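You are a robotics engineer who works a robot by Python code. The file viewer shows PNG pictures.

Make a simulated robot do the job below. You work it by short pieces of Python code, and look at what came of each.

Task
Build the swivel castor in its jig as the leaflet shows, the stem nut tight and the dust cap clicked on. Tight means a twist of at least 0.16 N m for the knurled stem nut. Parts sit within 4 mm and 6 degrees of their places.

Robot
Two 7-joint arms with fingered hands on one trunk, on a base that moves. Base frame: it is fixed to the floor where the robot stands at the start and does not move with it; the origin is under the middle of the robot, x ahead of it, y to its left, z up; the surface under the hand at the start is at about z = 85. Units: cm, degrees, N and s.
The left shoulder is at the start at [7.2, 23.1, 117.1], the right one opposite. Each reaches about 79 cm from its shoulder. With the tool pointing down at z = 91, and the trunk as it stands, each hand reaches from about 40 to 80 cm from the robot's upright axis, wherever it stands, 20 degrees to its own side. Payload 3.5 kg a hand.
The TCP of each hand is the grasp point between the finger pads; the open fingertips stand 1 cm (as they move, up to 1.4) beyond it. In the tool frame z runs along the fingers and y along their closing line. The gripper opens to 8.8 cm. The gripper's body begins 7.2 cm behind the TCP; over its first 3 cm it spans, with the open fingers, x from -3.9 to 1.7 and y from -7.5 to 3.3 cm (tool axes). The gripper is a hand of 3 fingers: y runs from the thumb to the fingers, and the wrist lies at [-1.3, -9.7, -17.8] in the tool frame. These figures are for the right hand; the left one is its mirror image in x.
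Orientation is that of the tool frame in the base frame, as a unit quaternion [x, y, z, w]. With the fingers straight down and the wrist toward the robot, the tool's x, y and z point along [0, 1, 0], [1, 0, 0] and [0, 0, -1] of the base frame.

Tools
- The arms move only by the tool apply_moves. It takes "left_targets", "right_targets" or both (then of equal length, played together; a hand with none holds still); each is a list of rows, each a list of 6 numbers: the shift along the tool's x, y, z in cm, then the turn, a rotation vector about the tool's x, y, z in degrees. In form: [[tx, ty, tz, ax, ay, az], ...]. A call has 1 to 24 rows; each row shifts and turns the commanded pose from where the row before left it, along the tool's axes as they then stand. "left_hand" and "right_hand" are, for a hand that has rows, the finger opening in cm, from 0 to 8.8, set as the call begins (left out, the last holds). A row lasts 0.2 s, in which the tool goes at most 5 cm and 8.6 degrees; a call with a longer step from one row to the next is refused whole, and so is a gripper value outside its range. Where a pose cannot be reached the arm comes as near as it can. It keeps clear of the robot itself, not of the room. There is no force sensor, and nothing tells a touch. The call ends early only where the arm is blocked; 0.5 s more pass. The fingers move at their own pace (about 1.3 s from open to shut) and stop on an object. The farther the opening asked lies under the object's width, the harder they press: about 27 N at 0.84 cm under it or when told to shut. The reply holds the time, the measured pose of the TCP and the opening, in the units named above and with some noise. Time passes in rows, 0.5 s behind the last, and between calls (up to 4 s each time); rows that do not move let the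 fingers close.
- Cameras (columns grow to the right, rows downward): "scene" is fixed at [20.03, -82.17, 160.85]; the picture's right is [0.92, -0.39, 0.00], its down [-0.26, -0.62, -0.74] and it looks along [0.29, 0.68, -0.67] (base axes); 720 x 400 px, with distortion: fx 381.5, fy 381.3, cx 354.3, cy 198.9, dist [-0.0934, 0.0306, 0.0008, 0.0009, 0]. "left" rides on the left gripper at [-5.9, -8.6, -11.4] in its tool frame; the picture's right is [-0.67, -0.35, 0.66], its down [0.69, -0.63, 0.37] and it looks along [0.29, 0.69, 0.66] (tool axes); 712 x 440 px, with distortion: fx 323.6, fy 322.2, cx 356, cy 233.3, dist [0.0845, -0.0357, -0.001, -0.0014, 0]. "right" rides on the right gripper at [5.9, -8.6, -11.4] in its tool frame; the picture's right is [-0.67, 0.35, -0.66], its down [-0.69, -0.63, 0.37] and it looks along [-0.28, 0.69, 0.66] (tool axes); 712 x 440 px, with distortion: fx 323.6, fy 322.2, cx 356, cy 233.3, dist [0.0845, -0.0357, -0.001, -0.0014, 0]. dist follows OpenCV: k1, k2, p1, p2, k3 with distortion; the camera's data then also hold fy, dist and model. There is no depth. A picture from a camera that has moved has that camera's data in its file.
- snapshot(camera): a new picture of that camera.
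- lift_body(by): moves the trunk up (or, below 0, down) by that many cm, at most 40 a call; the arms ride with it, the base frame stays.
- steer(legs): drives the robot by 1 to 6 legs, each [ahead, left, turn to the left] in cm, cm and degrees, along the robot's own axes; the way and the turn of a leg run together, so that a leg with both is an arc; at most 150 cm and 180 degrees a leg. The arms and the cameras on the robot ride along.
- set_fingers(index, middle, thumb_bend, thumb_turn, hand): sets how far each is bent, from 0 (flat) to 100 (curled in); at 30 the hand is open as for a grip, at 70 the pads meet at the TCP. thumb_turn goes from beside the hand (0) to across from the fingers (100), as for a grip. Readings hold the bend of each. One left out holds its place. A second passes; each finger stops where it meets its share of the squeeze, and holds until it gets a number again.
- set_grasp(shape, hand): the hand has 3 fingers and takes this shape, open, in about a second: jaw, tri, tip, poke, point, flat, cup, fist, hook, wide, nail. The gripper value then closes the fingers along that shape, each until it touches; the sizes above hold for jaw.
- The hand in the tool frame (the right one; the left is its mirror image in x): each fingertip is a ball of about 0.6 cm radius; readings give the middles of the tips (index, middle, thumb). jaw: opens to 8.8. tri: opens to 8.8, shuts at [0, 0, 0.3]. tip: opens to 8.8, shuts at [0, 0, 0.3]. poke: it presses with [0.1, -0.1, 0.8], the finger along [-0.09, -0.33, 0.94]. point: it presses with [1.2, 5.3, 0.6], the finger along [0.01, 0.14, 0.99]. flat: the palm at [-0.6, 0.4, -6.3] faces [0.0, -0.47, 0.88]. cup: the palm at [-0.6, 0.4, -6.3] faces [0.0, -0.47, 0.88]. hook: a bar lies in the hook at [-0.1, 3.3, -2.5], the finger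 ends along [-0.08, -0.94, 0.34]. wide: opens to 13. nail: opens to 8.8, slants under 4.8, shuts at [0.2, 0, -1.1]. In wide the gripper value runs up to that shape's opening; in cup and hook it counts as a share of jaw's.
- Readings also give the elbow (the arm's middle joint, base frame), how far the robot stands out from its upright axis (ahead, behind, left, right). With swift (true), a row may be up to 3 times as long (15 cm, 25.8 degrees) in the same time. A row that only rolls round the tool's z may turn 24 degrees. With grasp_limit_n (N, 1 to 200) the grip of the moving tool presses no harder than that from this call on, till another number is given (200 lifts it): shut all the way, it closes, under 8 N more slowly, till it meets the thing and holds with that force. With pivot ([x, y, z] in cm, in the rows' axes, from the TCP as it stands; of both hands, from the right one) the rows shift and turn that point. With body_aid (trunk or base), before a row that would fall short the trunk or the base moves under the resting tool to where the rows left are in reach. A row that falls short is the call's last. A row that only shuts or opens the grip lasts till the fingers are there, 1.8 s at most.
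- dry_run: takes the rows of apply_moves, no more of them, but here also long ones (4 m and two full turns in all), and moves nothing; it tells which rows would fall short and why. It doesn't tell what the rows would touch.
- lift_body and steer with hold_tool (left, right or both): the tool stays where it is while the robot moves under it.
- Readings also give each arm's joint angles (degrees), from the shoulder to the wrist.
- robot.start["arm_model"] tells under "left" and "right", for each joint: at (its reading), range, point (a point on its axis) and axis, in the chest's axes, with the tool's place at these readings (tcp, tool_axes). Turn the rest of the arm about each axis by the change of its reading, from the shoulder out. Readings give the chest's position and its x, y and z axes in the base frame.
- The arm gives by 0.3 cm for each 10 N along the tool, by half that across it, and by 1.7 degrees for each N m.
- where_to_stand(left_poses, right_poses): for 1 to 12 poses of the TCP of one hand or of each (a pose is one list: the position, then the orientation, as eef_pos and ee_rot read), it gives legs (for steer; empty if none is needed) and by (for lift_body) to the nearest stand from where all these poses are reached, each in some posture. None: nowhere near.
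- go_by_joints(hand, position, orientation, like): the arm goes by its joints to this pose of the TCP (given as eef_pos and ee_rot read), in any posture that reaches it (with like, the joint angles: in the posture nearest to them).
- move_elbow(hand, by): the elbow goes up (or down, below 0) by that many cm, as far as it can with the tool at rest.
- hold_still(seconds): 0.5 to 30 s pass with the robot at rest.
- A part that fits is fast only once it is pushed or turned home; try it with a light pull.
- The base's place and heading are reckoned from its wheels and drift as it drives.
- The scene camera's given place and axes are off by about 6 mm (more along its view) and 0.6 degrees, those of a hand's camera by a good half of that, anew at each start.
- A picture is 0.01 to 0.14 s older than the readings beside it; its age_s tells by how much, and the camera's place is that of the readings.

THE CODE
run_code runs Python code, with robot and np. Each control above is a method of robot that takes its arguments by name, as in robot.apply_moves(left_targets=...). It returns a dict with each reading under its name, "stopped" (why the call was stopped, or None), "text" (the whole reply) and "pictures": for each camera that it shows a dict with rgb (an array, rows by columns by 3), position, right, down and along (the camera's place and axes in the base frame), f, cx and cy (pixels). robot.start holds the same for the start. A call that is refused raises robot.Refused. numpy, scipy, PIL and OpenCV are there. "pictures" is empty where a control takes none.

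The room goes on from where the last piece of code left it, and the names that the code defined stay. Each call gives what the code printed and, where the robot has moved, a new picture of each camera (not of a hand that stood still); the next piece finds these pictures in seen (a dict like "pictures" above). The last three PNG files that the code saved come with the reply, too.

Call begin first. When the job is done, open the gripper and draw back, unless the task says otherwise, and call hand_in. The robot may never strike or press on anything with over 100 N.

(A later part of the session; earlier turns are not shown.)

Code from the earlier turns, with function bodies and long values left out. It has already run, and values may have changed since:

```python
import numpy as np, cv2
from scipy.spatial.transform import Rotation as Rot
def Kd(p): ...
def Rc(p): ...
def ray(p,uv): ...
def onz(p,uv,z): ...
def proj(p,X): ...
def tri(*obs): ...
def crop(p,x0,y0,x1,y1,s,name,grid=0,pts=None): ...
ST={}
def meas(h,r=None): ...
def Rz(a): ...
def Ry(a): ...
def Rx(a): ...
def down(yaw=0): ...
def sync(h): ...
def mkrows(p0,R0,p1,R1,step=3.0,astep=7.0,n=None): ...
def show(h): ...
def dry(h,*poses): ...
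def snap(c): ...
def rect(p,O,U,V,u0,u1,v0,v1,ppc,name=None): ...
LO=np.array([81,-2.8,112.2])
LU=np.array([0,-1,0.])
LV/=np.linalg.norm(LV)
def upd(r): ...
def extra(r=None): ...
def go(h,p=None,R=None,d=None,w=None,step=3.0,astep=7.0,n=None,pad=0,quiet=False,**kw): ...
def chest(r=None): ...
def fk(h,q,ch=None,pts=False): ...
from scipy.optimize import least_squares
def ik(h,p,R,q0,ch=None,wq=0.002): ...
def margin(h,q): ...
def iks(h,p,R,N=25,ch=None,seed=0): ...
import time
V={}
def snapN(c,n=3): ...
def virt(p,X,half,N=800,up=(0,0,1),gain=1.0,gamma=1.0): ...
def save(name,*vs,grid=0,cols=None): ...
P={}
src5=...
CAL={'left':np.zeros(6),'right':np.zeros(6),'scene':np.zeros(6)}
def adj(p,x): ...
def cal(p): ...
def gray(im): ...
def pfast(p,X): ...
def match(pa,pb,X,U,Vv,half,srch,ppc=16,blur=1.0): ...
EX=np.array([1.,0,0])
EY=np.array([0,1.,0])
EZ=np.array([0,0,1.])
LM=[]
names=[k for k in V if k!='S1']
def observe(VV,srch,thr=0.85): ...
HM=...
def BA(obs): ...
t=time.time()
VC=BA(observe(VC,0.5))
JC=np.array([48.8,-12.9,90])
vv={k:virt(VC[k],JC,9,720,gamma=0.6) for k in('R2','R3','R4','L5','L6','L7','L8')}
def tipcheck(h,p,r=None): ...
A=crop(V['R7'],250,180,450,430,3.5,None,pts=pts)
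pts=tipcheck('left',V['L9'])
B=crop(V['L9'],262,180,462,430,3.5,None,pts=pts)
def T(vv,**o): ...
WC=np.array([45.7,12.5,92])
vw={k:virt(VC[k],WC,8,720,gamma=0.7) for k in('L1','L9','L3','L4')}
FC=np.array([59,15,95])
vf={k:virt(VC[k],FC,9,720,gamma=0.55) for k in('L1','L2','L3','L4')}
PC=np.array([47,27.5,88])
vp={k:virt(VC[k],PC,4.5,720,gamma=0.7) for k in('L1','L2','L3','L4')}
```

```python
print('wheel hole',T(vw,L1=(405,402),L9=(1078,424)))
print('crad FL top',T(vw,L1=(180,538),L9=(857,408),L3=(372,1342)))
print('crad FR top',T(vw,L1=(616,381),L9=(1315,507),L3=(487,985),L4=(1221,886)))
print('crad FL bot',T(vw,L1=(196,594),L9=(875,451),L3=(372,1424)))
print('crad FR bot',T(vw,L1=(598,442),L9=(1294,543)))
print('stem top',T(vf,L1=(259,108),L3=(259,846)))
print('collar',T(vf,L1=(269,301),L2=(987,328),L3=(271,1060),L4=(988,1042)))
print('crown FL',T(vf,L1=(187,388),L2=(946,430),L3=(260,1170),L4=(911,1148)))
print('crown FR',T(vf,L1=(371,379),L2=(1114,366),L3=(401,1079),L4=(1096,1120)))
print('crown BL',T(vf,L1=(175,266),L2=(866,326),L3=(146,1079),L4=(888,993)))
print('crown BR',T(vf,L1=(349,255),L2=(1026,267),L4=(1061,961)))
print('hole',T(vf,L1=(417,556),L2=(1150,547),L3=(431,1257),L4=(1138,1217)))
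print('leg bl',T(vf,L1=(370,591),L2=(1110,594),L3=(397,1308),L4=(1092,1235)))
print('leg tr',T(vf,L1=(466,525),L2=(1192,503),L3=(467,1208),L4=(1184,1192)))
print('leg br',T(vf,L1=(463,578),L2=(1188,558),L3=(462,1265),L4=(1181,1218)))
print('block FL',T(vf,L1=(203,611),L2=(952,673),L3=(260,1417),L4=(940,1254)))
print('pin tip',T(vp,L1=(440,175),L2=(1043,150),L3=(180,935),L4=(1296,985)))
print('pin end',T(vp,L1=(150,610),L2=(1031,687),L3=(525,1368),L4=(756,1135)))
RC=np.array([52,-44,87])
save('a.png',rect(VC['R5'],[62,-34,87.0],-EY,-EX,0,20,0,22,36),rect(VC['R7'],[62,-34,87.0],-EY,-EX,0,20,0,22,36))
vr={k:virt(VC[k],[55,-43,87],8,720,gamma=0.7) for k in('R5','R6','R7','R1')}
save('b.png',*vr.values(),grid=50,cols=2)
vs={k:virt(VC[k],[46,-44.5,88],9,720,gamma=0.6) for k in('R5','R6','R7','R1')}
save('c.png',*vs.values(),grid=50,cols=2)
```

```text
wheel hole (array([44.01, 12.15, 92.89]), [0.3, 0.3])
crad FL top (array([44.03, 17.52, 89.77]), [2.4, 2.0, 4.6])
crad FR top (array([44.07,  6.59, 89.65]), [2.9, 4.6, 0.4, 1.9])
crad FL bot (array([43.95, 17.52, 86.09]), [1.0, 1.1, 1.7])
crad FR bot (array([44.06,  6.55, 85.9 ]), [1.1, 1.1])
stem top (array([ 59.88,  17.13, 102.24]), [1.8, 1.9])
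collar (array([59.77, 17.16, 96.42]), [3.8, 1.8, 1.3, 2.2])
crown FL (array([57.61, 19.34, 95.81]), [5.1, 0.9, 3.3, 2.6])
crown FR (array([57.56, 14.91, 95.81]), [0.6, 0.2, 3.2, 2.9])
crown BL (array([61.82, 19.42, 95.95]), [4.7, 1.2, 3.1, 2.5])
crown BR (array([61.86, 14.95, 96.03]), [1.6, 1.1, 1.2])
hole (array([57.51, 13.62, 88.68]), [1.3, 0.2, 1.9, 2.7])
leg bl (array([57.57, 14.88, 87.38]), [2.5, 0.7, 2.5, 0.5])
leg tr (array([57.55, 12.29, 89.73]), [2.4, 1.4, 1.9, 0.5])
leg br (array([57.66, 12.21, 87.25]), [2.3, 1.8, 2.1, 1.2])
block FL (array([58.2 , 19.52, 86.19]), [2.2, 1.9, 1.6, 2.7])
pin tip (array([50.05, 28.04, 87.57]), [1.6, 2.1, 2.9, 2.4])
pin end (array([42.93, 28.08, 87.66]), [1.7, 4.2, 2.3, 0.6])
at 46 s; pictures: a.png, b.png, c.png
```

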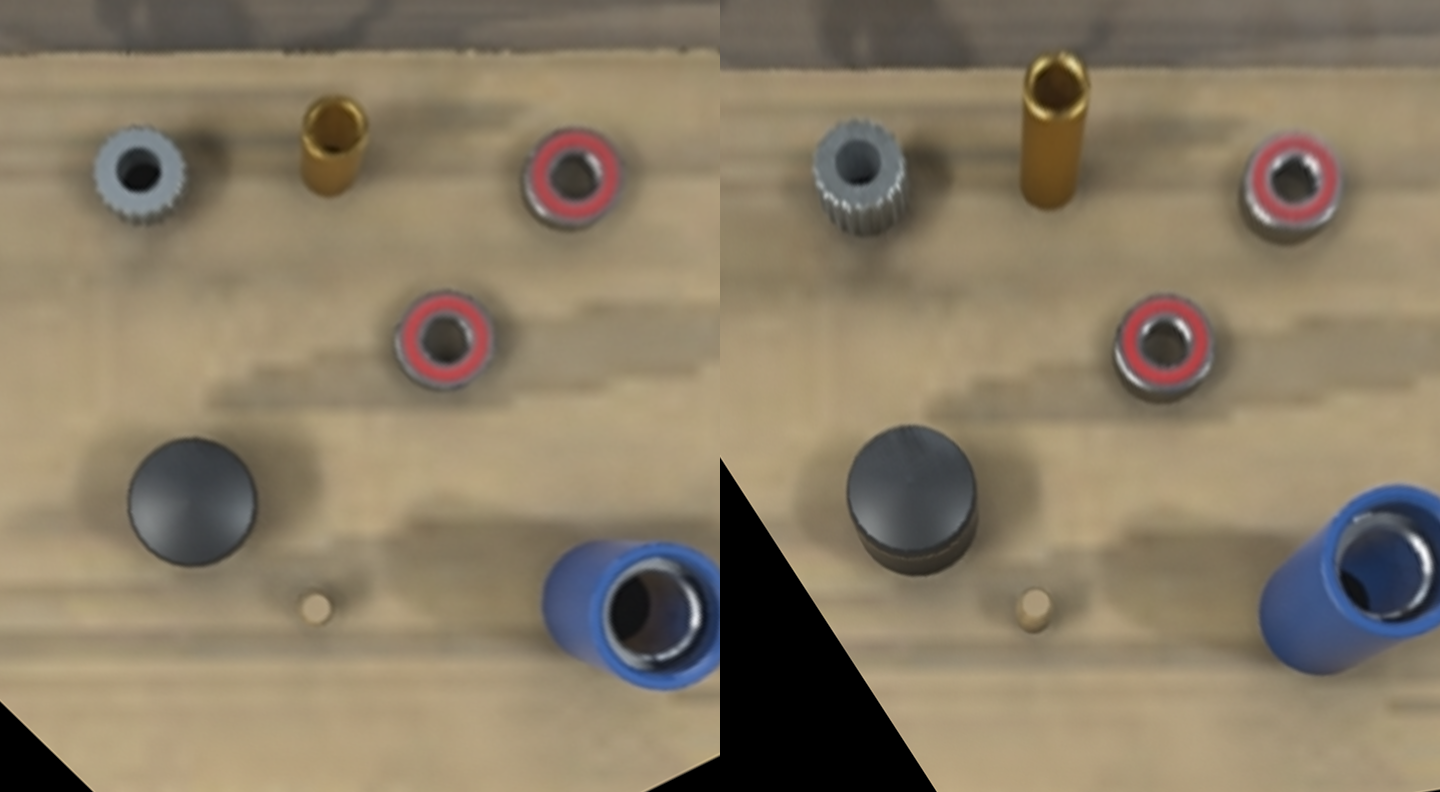

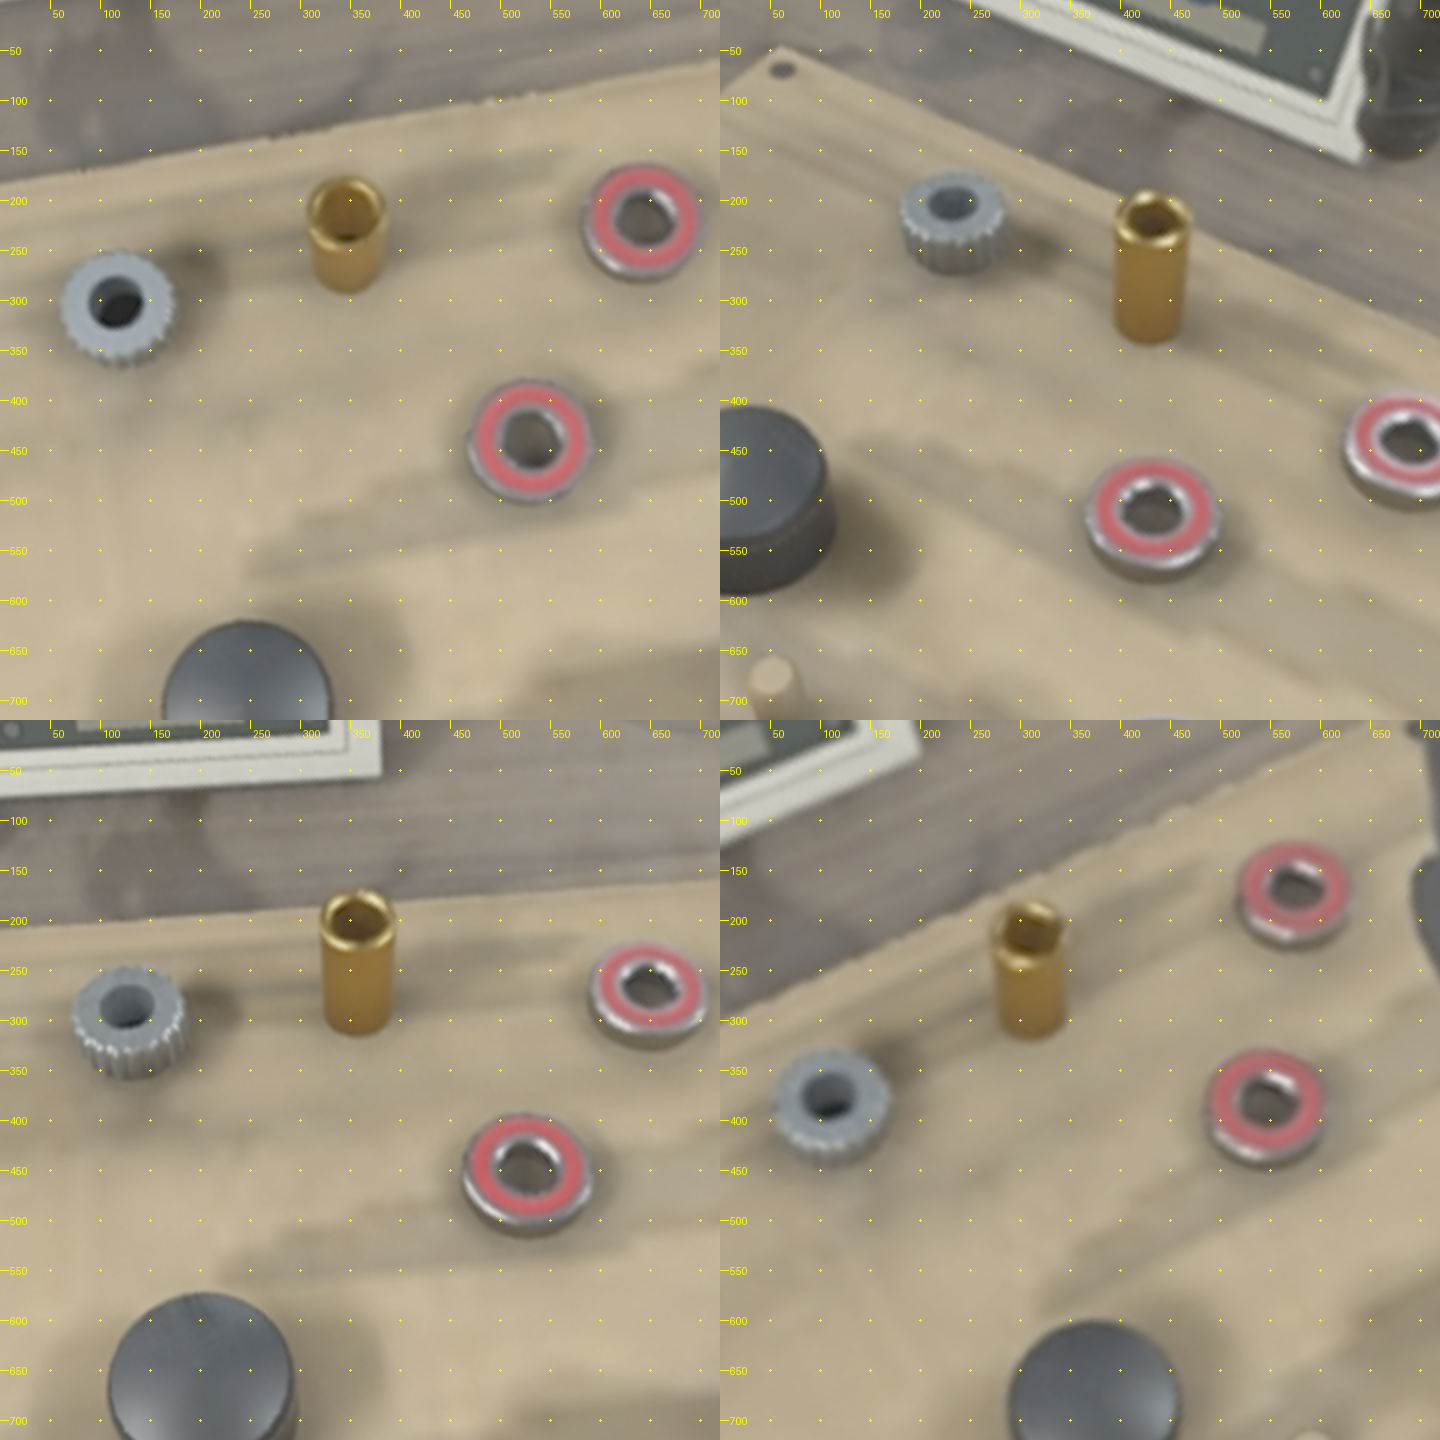

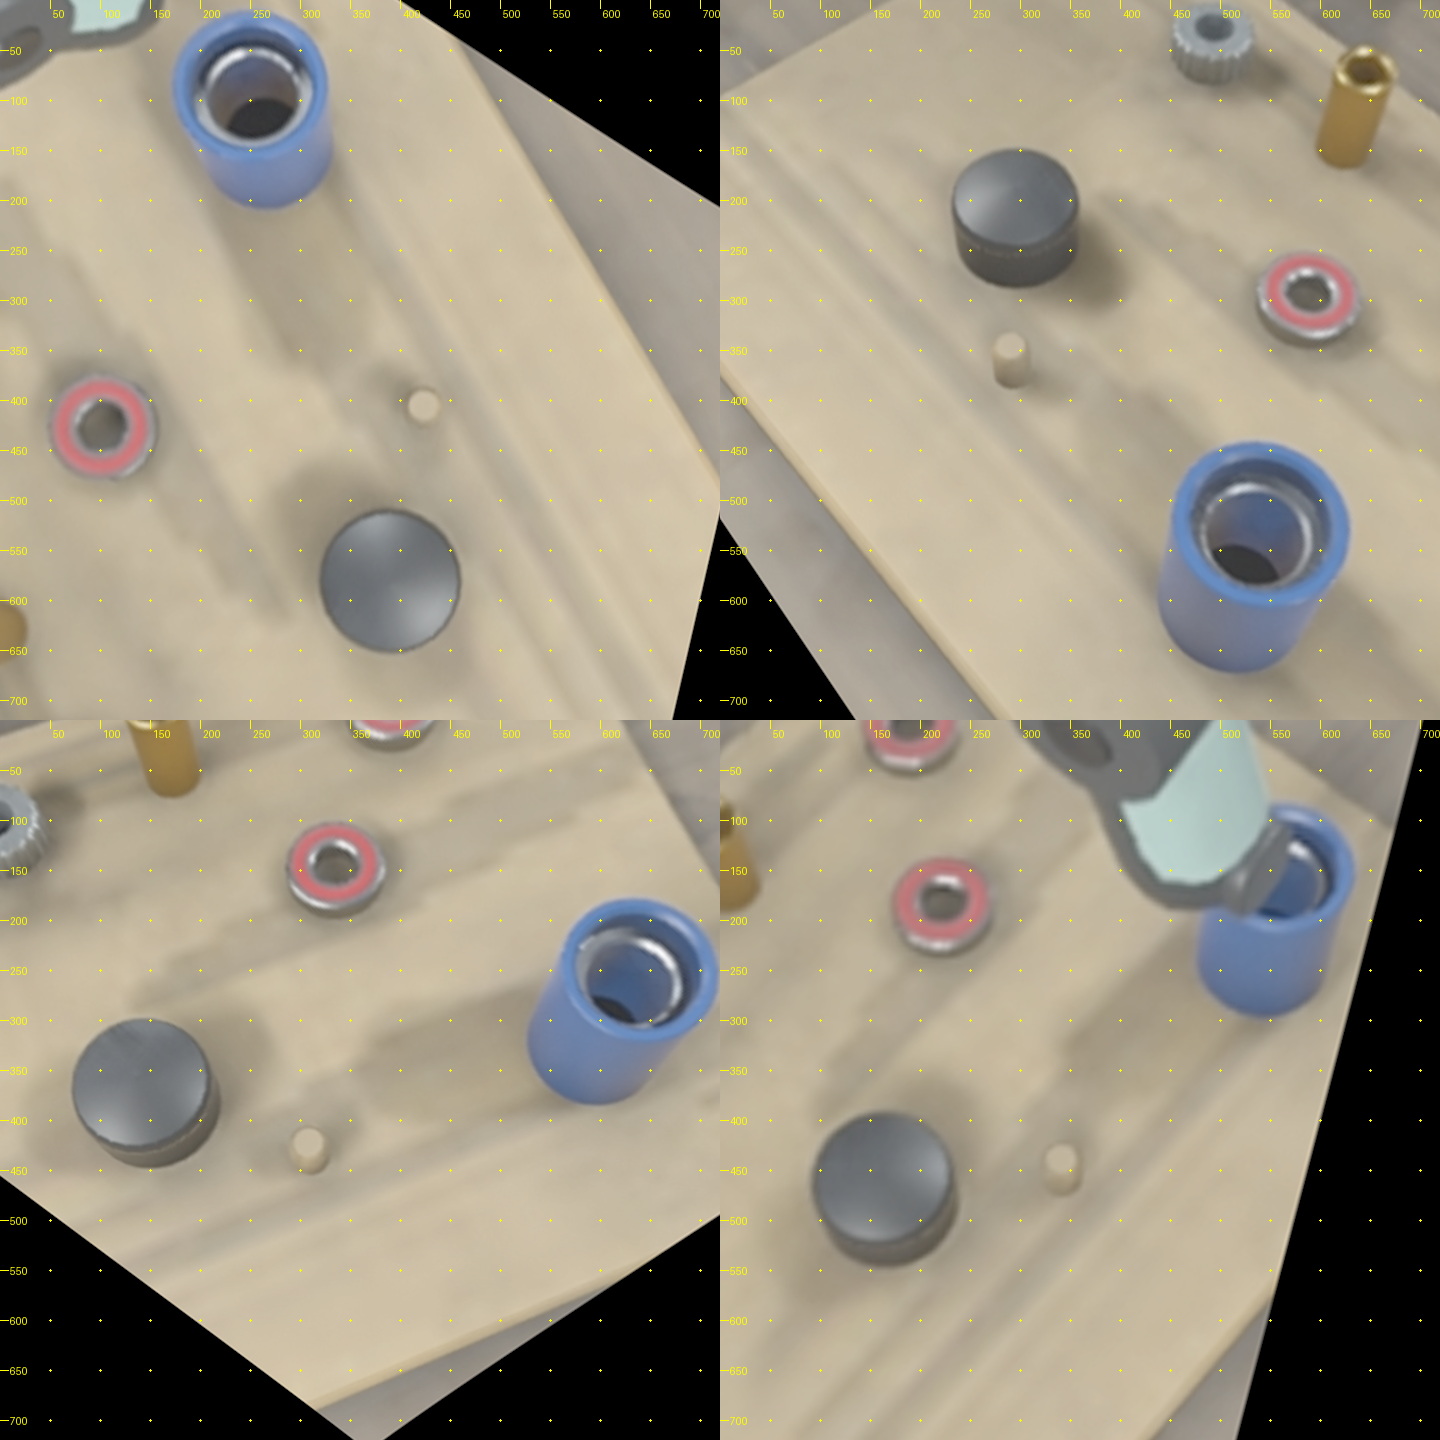

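```python
print('nut',T(vr,R5=(116,302),R6=(953,203),R7=(127,1005),R1=(828,1095)))
print('spacer',T(vr,R5=(346,211),R6=(1153,218),R7=(358,919),R1=(1030,932)))
print('b1',T(vr,R5=(531,438),R6=(1153,508),R7=(527,1165),R1=(1268,1097)))
print('b2',T(vr,R5=(645,217),R7=(650,985),R1=(1296,887)))
print('cap',T(vs,R5=(390,581),R6=(1015,197),R7=(141,1083),R1=(882,1176)))
print('housing',T(vs,R5=(251,83),R6=(1260,523),R7=(638,968)))
print('peg',T(vs,R5=(424,404),R6=(1010,347),R7=(309,1143),R1=(1061,1158)))
go('right',[44,-42,110],down(0))
go('left',[45.8,12.08,106],down(0),w=5.5,pad=3)
go('left',[45.8,12.08,101],down(0),pad=2)
print(ST['r']['left_fingertips'])
```

```text
nut (array([ 57.16, -37.89,  87.45]), [0.6, 0.5, 1.2, 0.7])
spacer (array([ 57.63, -43.19,  89.37]), [1.7, 0.9, 0.5, 1.6])
b1 (array([ 52.62, -46.41,  86.86]), [0.8, 1.5, 1.3, 2.4])
b2 (array([ 57.2 , -50.04,  86.78]), [0.7, 0.4, 1.1])
cap (array([ 48.02, -39.4 ,  87.94]), [1.0, 0.5, 0.6, 1.1])
housing (array([ 45.19, -51.05,  90.93]), [1.5, 0.9, 2.0])
peg (array([ 45.11, -42.77,  87.43]), [0.2, 0.6, 0.5, 0.8])
right t 47.7 pos [ 44.04 -41.94 110.07] err [0.04 0.06 0.07] rerr [ 0.  -0.2  0. ] w 8.76 J [58.2, 104.0, -66.8, 116.0, 88.2, -48.7, 52.6]
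left t 49.3 pos [ 45.75  12.12 106.1 ] err [-0.05  0.04  0.1 ] rerr [-0.1 -0.1  0.2] w 5.47 J [100.2, 55.5, -104.4, 121.0, 72.3, -74.0, 122.5]
left t 50.3 pos [ 45.74  12.01 101.2 ] err [-0.06 -0.07  0.2 ] rerr [-0.1 -0.1  0.2] w 5.48 J [93.8, 51.7, -106.5, 118.2, 63.6, -72.9, 126.5]
[[-0.54, 3.34, 0.3], [0.87, 3.34, 0.29], [0.01, -3.41, 0.28]]
at 50 s; pictures: scene, right, left
```

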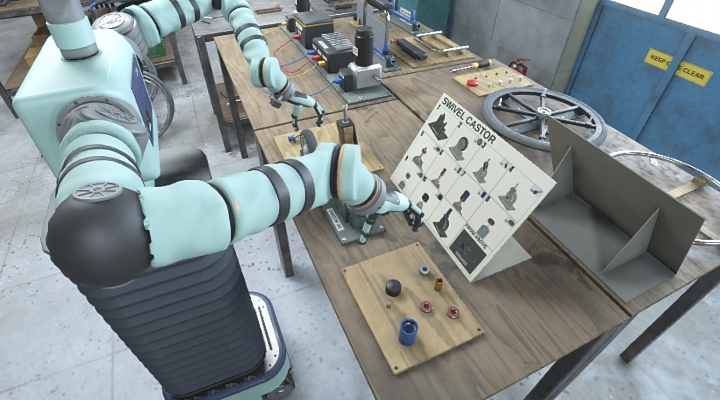

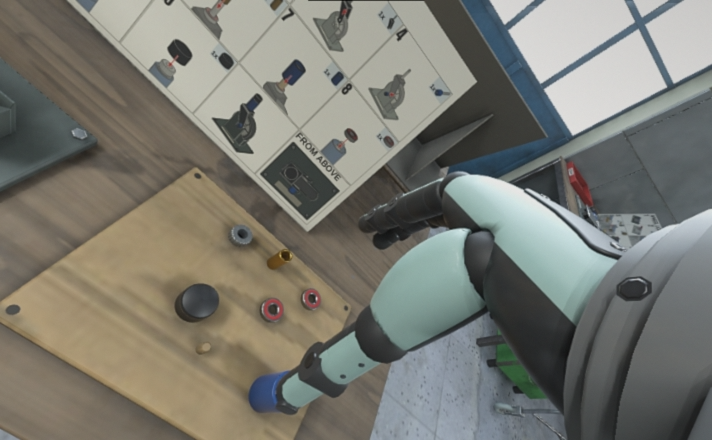

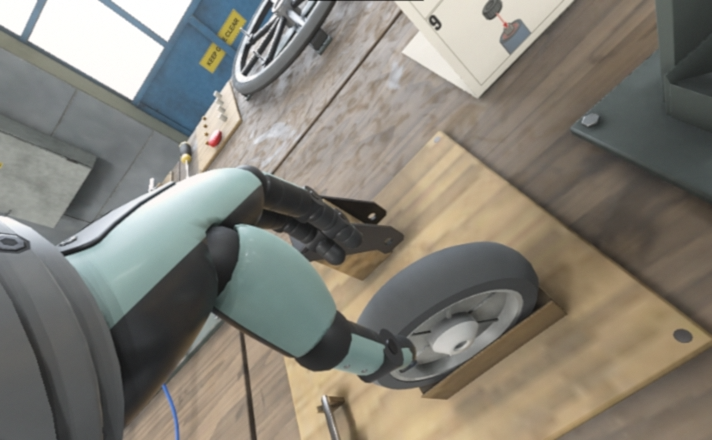

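```python
def grip(h,w,lim=None,n=1):
    kw={h+'_targets':[[0.]*6]*n,h+'_hand':float(w)}
    if lim is not None: kw['grasp_limit_n']=lim
    r=upd(robot.apply_moves(**kw));extra();show(h);print(r[h+'_fingertips'],r[h+'_bend'])
go('left',[45.82,12.0,97.8],step=1.0,pad=1)
W0=snapN('left')
grip('left',0,15)
W1=snapN('left')
go('left',d=[0,0,2],step=0.5,pad=1)
W2=snapN('left')
save('a.png',W0,W1,W2,cols=2)
```

```text
left t 51.7 pos [45.81 12.04 97.76] err [-0.01  0.04 -0.04] rerr [-0.1 -0.1  0.2] w 5.48 J [90.1, 49.9, -106.9, 116.3, 59.4, -72.8, 127.9]
left t 53.6 pos [45.83 12.05 97.75] err [ 0.01  0.05 -0.05] rerr [-0.1 -0.1  0.2] w 2.15 J [90.1, 49.9, -106.9, 116.3, 59.4, -72.8, 127.9]
[[-0.46, 1.58, 0.3], [0.9, 1.74, 0.27], [0.03, -1.84, 0.33]] [60.0, 60.0, 59.0, 100.0]
left t 55.1 pos [45.82 12.   99.82] err [0.   0.   0.02] rerr [-0.1 -0.1  0.2] w 2.09 J [92.5, 51.5, -106.0, 118.0, 62.7, -73.5, 126.8]
at 55 s; pictures: scene, left, a.png
```

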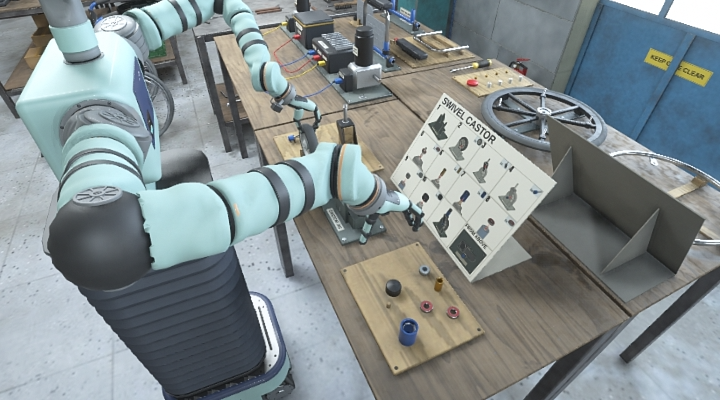

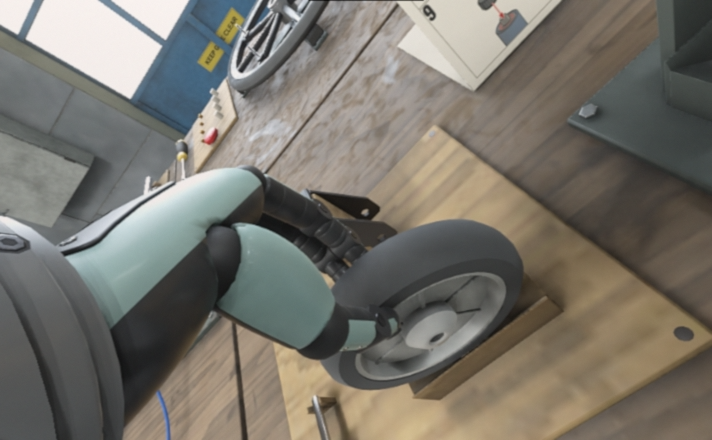

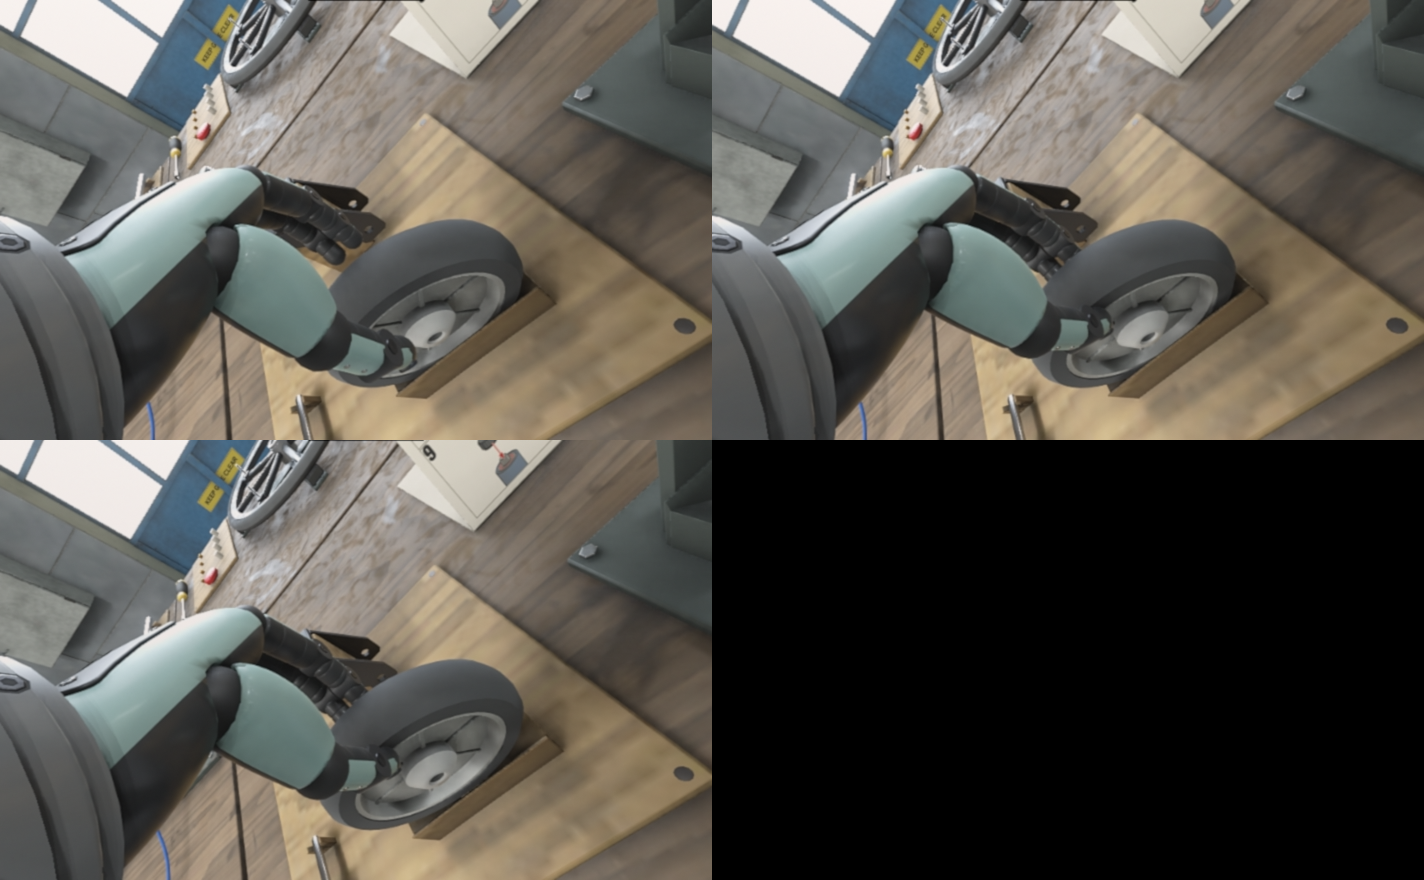

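```python
go('left',[45.82,12.0,110],step=1.5)
go('left',[49.0,-12.9,110],step=2.0,pad=1)
dry('right',([56,-34,104],down(60)))
go('right',[56,-34,104],down(60),pad=2)
A=cal(snapN('left'));B=cal(snapN('right'))
save('a.png',virt(A,[49,-12.8,98],10,720,gamma=.7),virt(B,[49,-12.8,97],12,720,gamma=.7),grid=50)
```

```text
left t 57.0 pos [ 45.77  12.06 110.09] err [-0.05  0.06  0.09] rerr [-0.1 -0.1  0.2] w 1.99 J [106.4, 58.7, -102.6, 122.5, 80.6, -75.0, 118.7]
left t 59.9 pos [ 48.99 -13.08 110.  ] err [-0.01 -0.18  0.  ] rerr [0.  0.2 0.3] w 1.98 J [111.0, 12.5, -95.9, 77.8, 96.7, -81.6, 119.1]
every row is in reach
right fingertips at the last pose, as now bent (base frame): [[57.9, -29.5, 103.8], [59.2, -30.1, 103.7], [53.4, -38.3, 103.9]]
right t 62.4 pos [ 56.1  -34.05 103.84] err [ 0.1  -0.05 -0.16] rerr [ 0.3  0.2 -0. ] w 8.76 J [60.6, 65.2, -57.5, 66.6, 135.5, -72.7, -36.0]
at 62 s; pictures: scene, right, left, a.png
```

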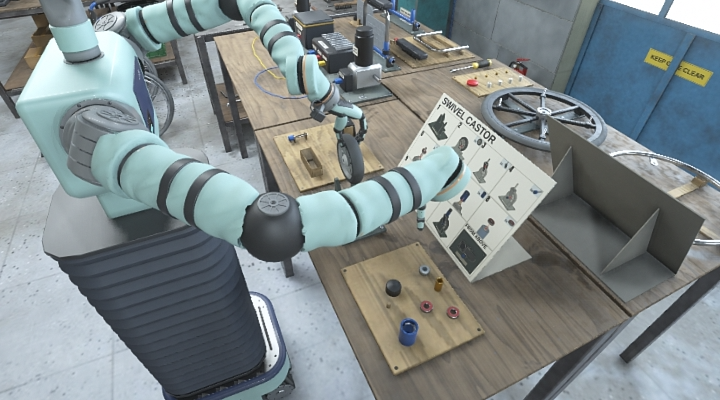

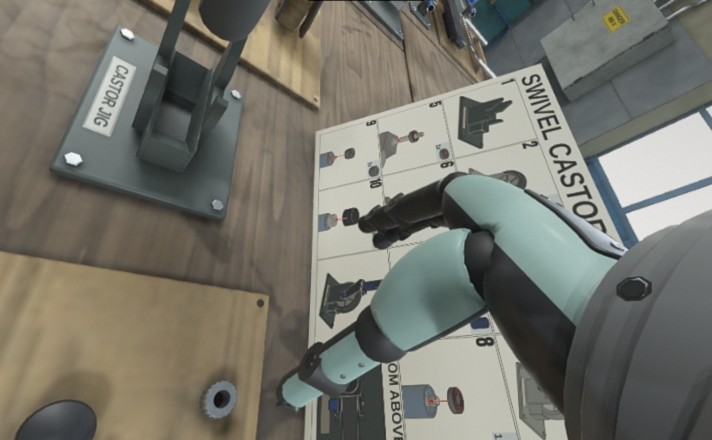

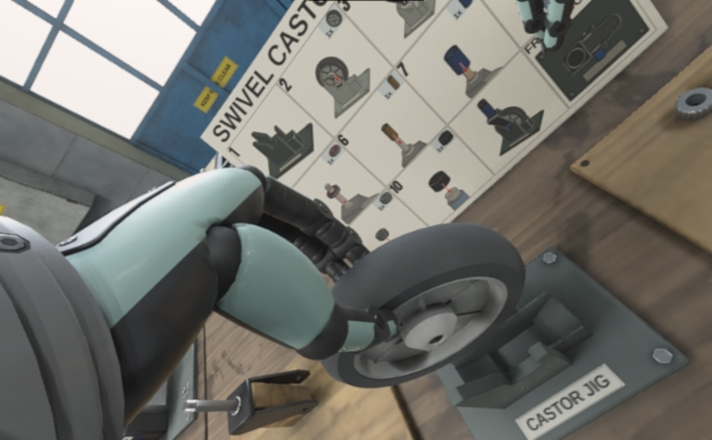

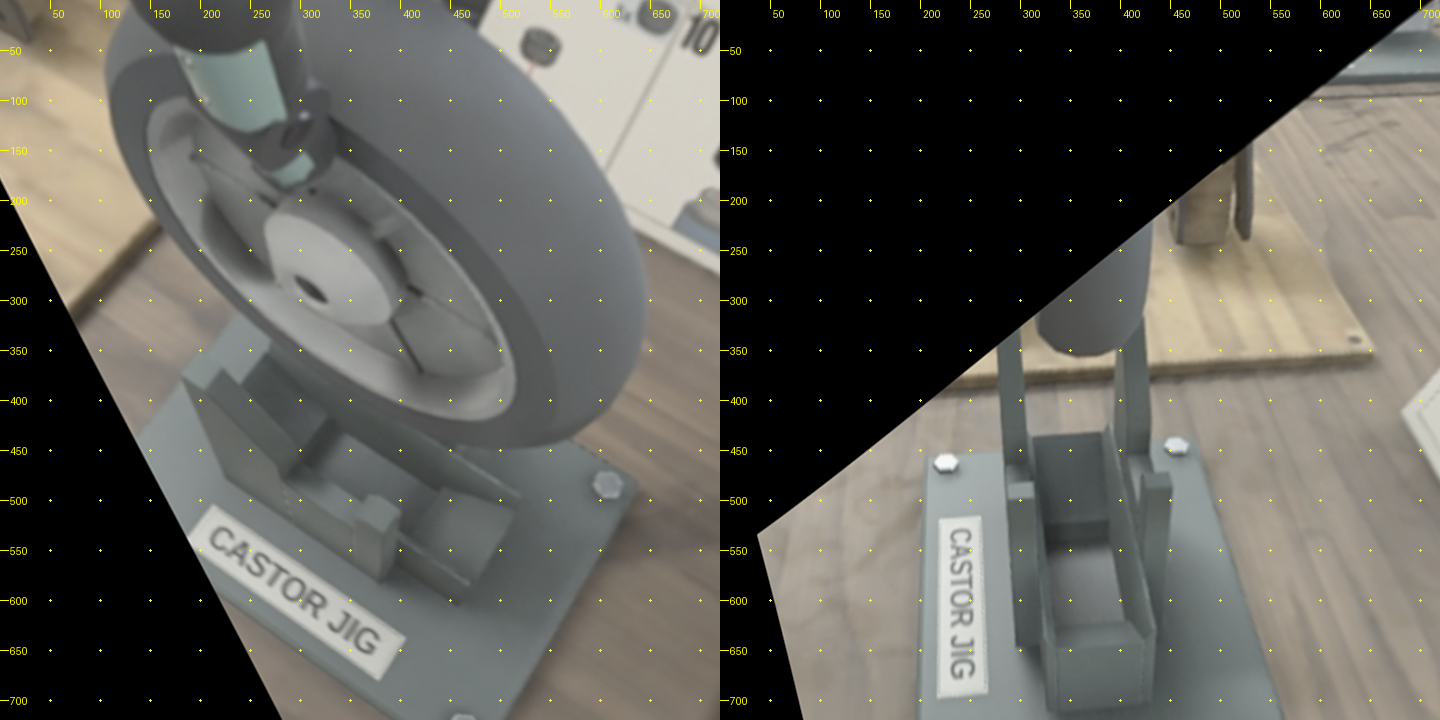

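```python
def circ(c,r,n=EZ,N=60):
    n=np.array(n,float);a=np.cross(n,EY if abs(n[1])<.9 else EX);a/=np.linalg.norm(a);b=np.cross(n,a);s=np.linspace(0,2*np.pi,N,endpoint=False)
    return np.array(c)+r*(np.cos(s)[:,None]*a+np.sin(s)[:,None]*b)
def over(v,*Ps,col=(0,255,0)):
    im=v['rgb'].copy()
    for Pp in Ps:
        for u,w in pfast(v,np.array(Pp).reshape(-1,3)):
            cv2.circle(im,(int(round(u)),int(round(w))),1,col,-1)
    q=dict(v);q['rgb']=im;return q
go('left',[49.0,-12.8,103.5],step=1.0,pad=1)
A=cal(snapN('left'));B=cal(snapN('right'))
c=meas('left')[0]+np.array([0,0.08,-4.93])
Pw=[circ(c+[-1.8,0,0],0.35,EX,12),circ(c+[-1.45,0,0],4.55,EX),circ(c+[1.45,0,0],5.3,EX),circ(c+[-1.45,0,0],5.3,EX),circ(c,6.25,EX)]
save('a.png',over(virt(A,[49,-12.8,95],10,720,gamma=.7),*Pw),over(virt(B,[49,-12.8,95],9,720,gamma=.7),*Pw),grid=50)
```

```text
left t 64.3 pos [ 48.95 -12.91 103.59] err [-0.05 -0.11  0.09] rerr [-0.1 -0.1  0.2] w 1.99 J [104.4, 8.6, -99.8, 75.9, 88.3, -77.5, 122.2]
at 64 s; pictures: scene, left, a.png
```

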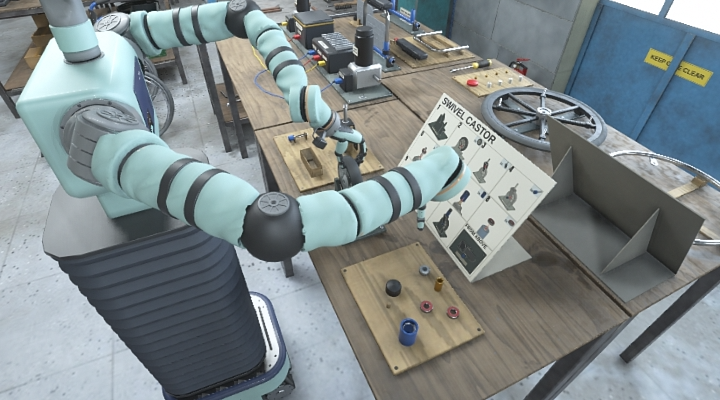

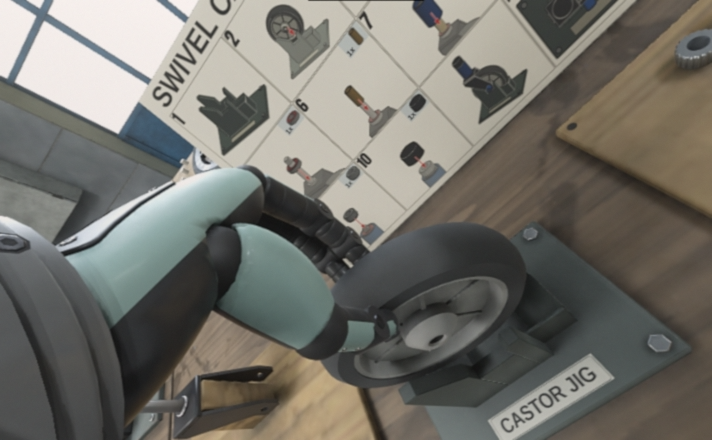

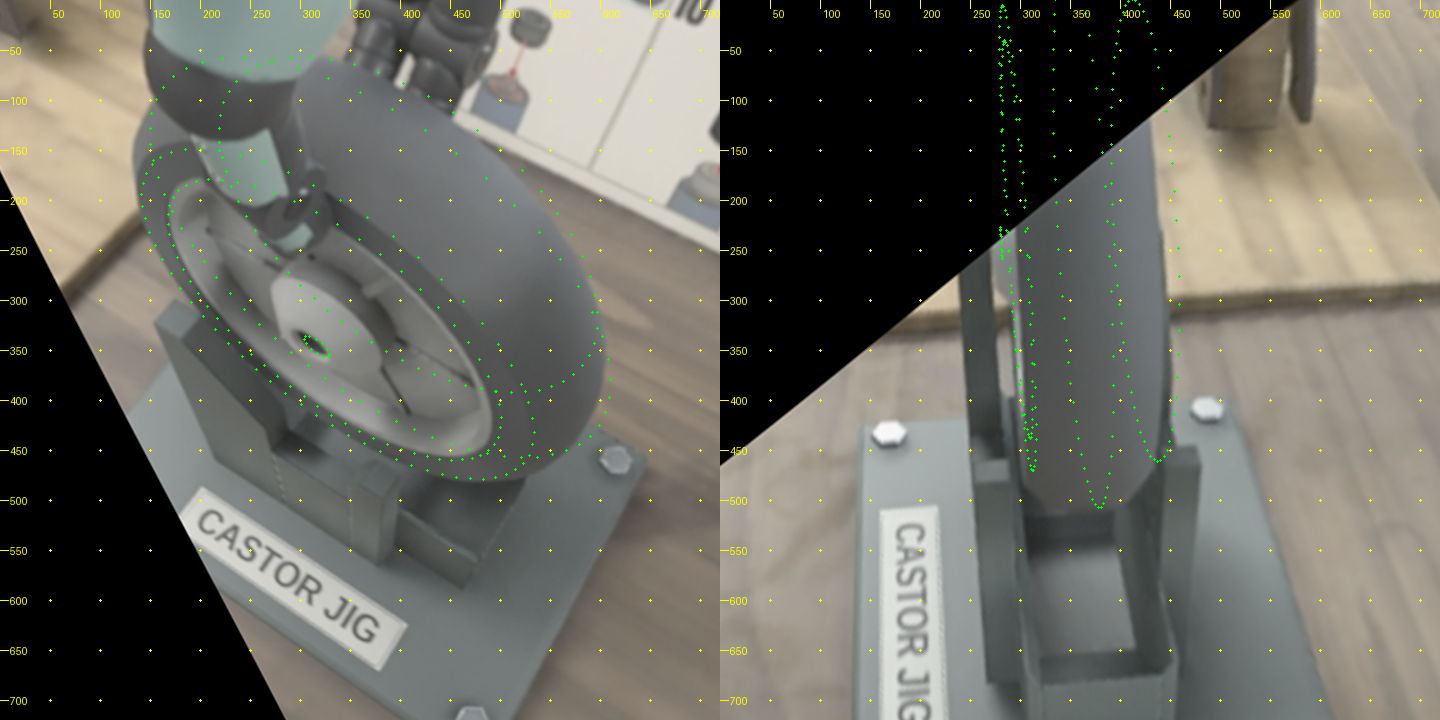

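```python
go('left',[49.13,-12.8,100.0],step=0.5,pad=1)
go('left',[49.1,-12.8,98.6],step=0.4,pad=1)
go('left',[49.05,-12.8,97.85],step=0.25,pad=1)
A=cal(snapN('left'));B=cal(snapN('right'))
c=np.array([49.0,-12.83,92.85])
Pw=[circ(c+[-1.8,0,0],0.35,EX,12),circ(c+[-1.45,0,0],4.55,EX),circ(c+[1.45,0,0],5.3,EX),circ(c+[-1.45,0,0],5.3,EX),circ(c,6.25,EX)]
save('a.png',over(virt(A,[49,-12.8,93],10,720,gamma=.7),*Pw),over(virt(B,[49,-12.8,93],9,720,gamma=.7),*Pw),grid=50)
```

```text
left t 66.6 pos [ 49.21 -12.81  99.91] err [ 0.08 -0.01 -0.09] rerr [-0.1  0.1  0.2] w 1.98 J [100.4, 6.0, -101.7, 72.8, 84.1, -75.2, 122.5]
left t 67.6 pos [ 49.07 -12.85  98.62] err [-0.03 -0.05  0.02] rerr [-0.1  0.1  0.2] w 1.98 J [99.0, 5.1, -102.4, 71.8, 82.6, -74.5, 122.8]
left t 68.8 pos [ 49.06 -12.91  98.08] err [ 0.01 -0.11  0.23] rerr [-0.1 -0.1  0.2] w 1.95 J [98.2, 4.5, -102.8, 71.1, 81.8, -74.1, 122.9]
at 69 s; pictures: scene, left, a.png
```

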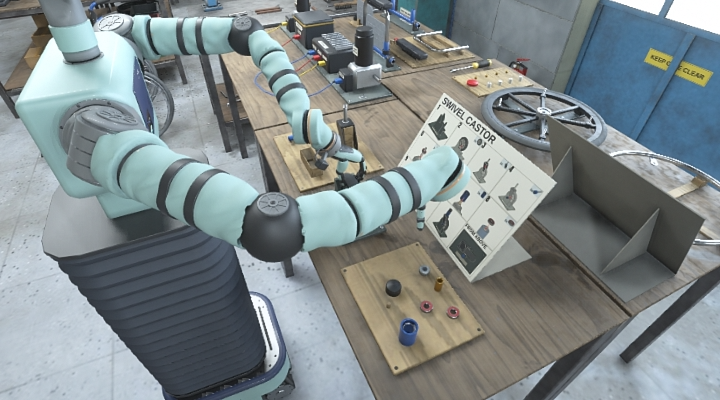

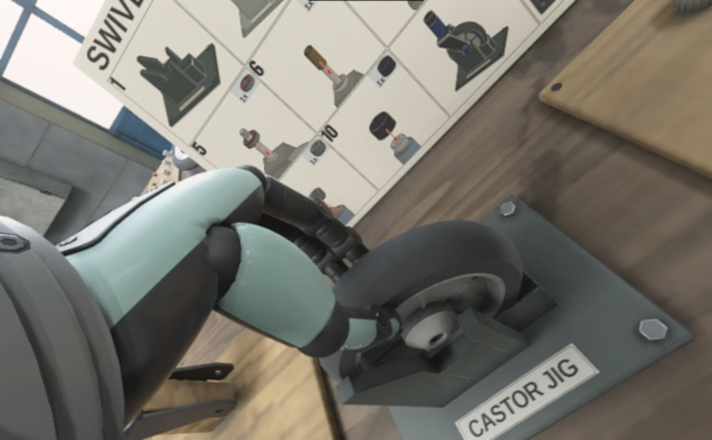

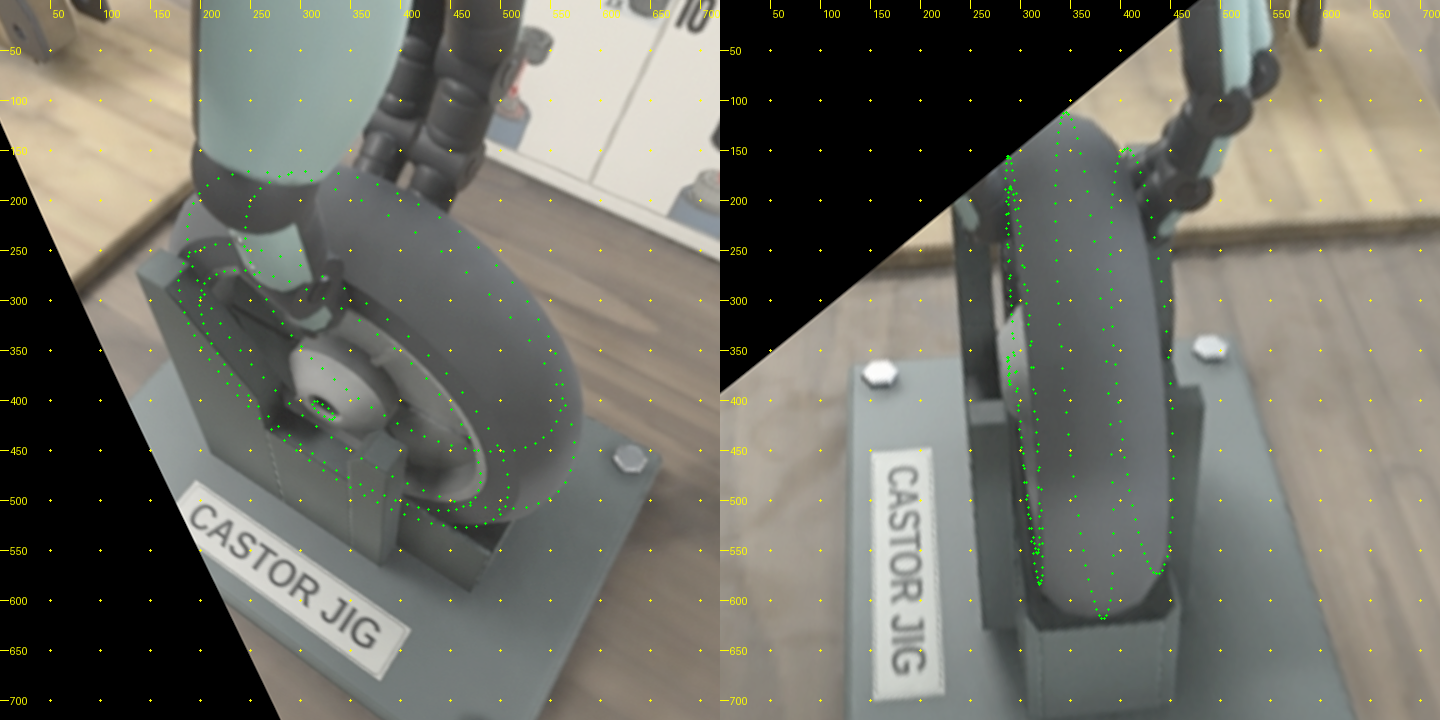

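```python
go('left',d=[0,0,0.1],quiet=True)
grip('left',5.5)
go('left',[49.05,-12.8,106],step=1.5,pad=1)
A=cal(snapN('left'));B=cal(snapN('right'))
save('a.png',over(virt(A,[49,-12.8,93],8,720,gamma=.7),*Pw),over(virt(B,[49,-12.8,93],9,720,gamma=.7),*Pw),grid=50)
go('left',[50,0,112],step=3)
go('left',[56,17,110],step=3,w=7,pad=2)
```

```text
left t 70.8 pos [ 49.09 -12.84  97.96] err [ 0.04 -0.04  0.01] rerr [-0.1  0.1  0.2] w 5.36 J [98.2, 4.6, -102.8, 71.2, 81.7, -74.1, 123.0]
[[-0.55, 3.3, 0.28], [1.03, 3.41, 0.3], [-0.03, -3.48, 0.21]] [45.0, 45.0, 47.0, 99.0]
left t 72.5 pos [ 48.98 -12.84 106.05] err [-0.07 -0.04  0.05] rerr [-0.1 -0.1  0.2] w 5.41 J [107.5, 10.2, -98.6, 76.8, 91.8, -78.7, 120.9]
left t 74.1 pos [ 50.04  -0.1  112.09] err [ 0.04 -0.1   0.09] rerr [-0.1 -0.1  0.2] w 5.42 J [110.0, 36.3, -98.1, 100.1, 91.6, -78.2, 117.4]
left t 77.1 pos [ 56.08  16.87 109.97] err [ 0.08 -0.13 -0.03] rerr [-0.1  0.1  0.2] w 6.86 J [99.3, 58.4, -99.1, 99.6, 83.5, -63.7, 92.1]
at 77 s; pictures: scene, left, a.png
```

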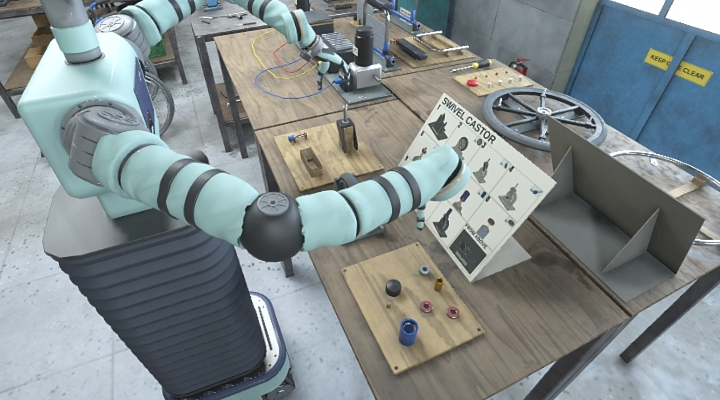

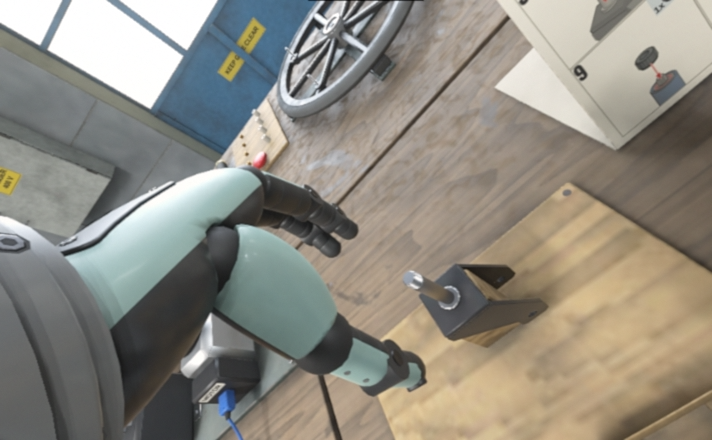

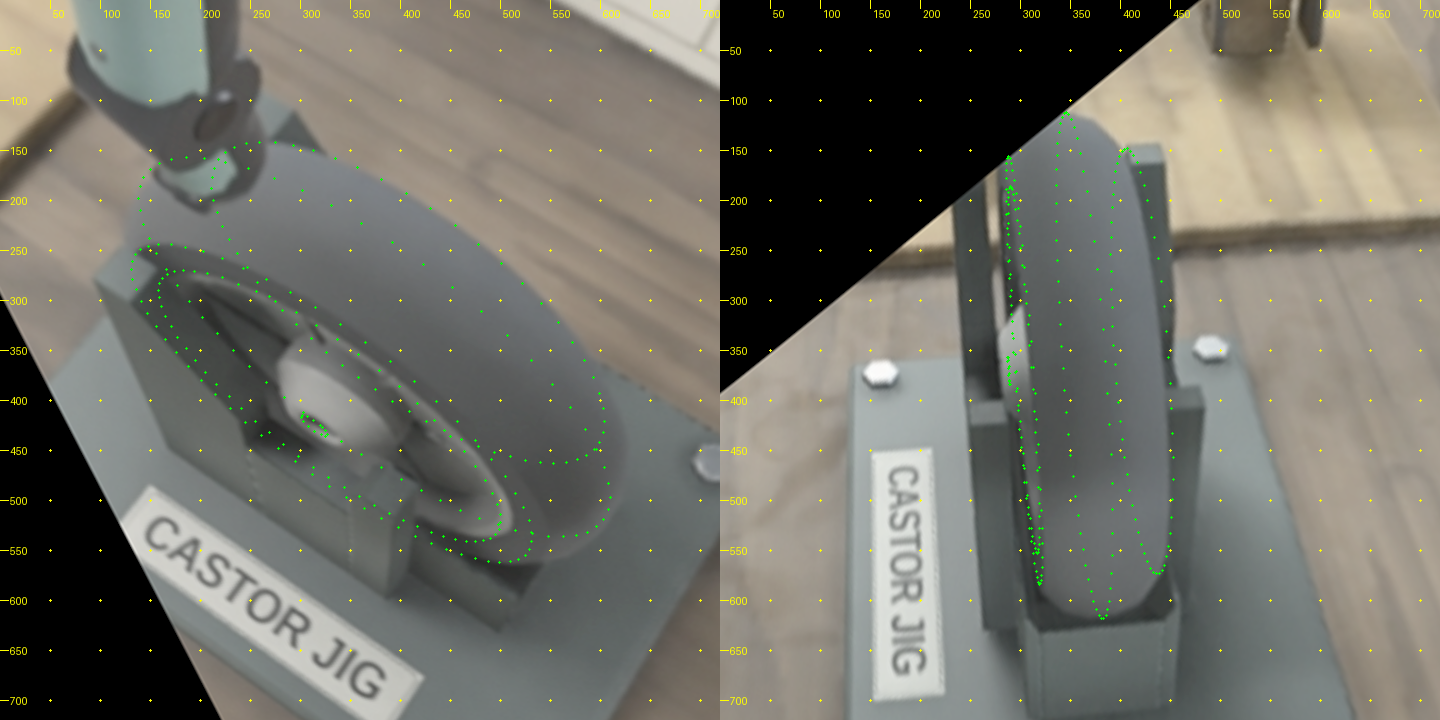

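```python
def poly(pts,closed=True,ds=0.25):
    pts=np.array(pts,float);out=[]
    for a,b in zip(pts,np.roll(pts,-1,0) if closed else pts[1:]):
        n=max(1,int(np.linalg.norm(b-a)/ds));out+=[a+(b-a)*t/n for t in range(n)]
    return np.array(out)
def forkpts(h,R=Rot.identity()):
    # h = axle centre (mid between legs)
    out=[poly([[-2.15,1.3,7.2],[-2.15,5.75,7.2],[2.15,5.75,7.2],[2.15,1.3,7.2]])]
    for x in(-2.15,2.15):
        out+=[poly([[x,5.75,7.1],[x,5.75,5.7],[x,1.3,.3],[x,1.3,-1.35],[x,-1.35,-1.35],[x,-1.35,1.05],[x,1.3,7.1]]),circ([x,0,0],.35,EX,10)]
    out+=[circ([0,3.52,13.55],.6,EZ,14),circ([0,3.52,7.6],.95,EZ,20)]
    return h+R.apply(np.vstack(out))
A0=cal(snapN('left'))
RF=Rx(-25)*down(0)
dry('left',([59.7,17,106],RF),([59.7,17,95],RF),([59.7,17,112],RF),([49,-9.4,112],RF),([49,-9.4,99],RF))
go('left',[59.7,17,105],RF,pad=2)
A=cal(snapN('left'))
FH=np.array([59.72,13.62,88.68])
save('a.png',over(virt(A0,[59,16,95],8,720,gamma=.6),forkpts(FH)),over(virt(A,[59,16,95],8,720,gamma=.6),forkpts(FH)),grid=50)
```

```text
every row is in reach
left fingertips at the last pose, as now bent (base frame): [[53.1, -10.1, 98.9], [53.0, -8.7, 98.3], [44.8, -9.6, 98.8]]
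left t 78.5 pos [ 59.67  17.03 105.03] err [-0.03  0.03  0.03] rerr [-0.1  0.1  0.2] w 6.86 J [83.0, 60.0, -91.6, 87.6, 85.1, -33.2, 73.7]
at 79 s; pictures: scene, left, a.png
```

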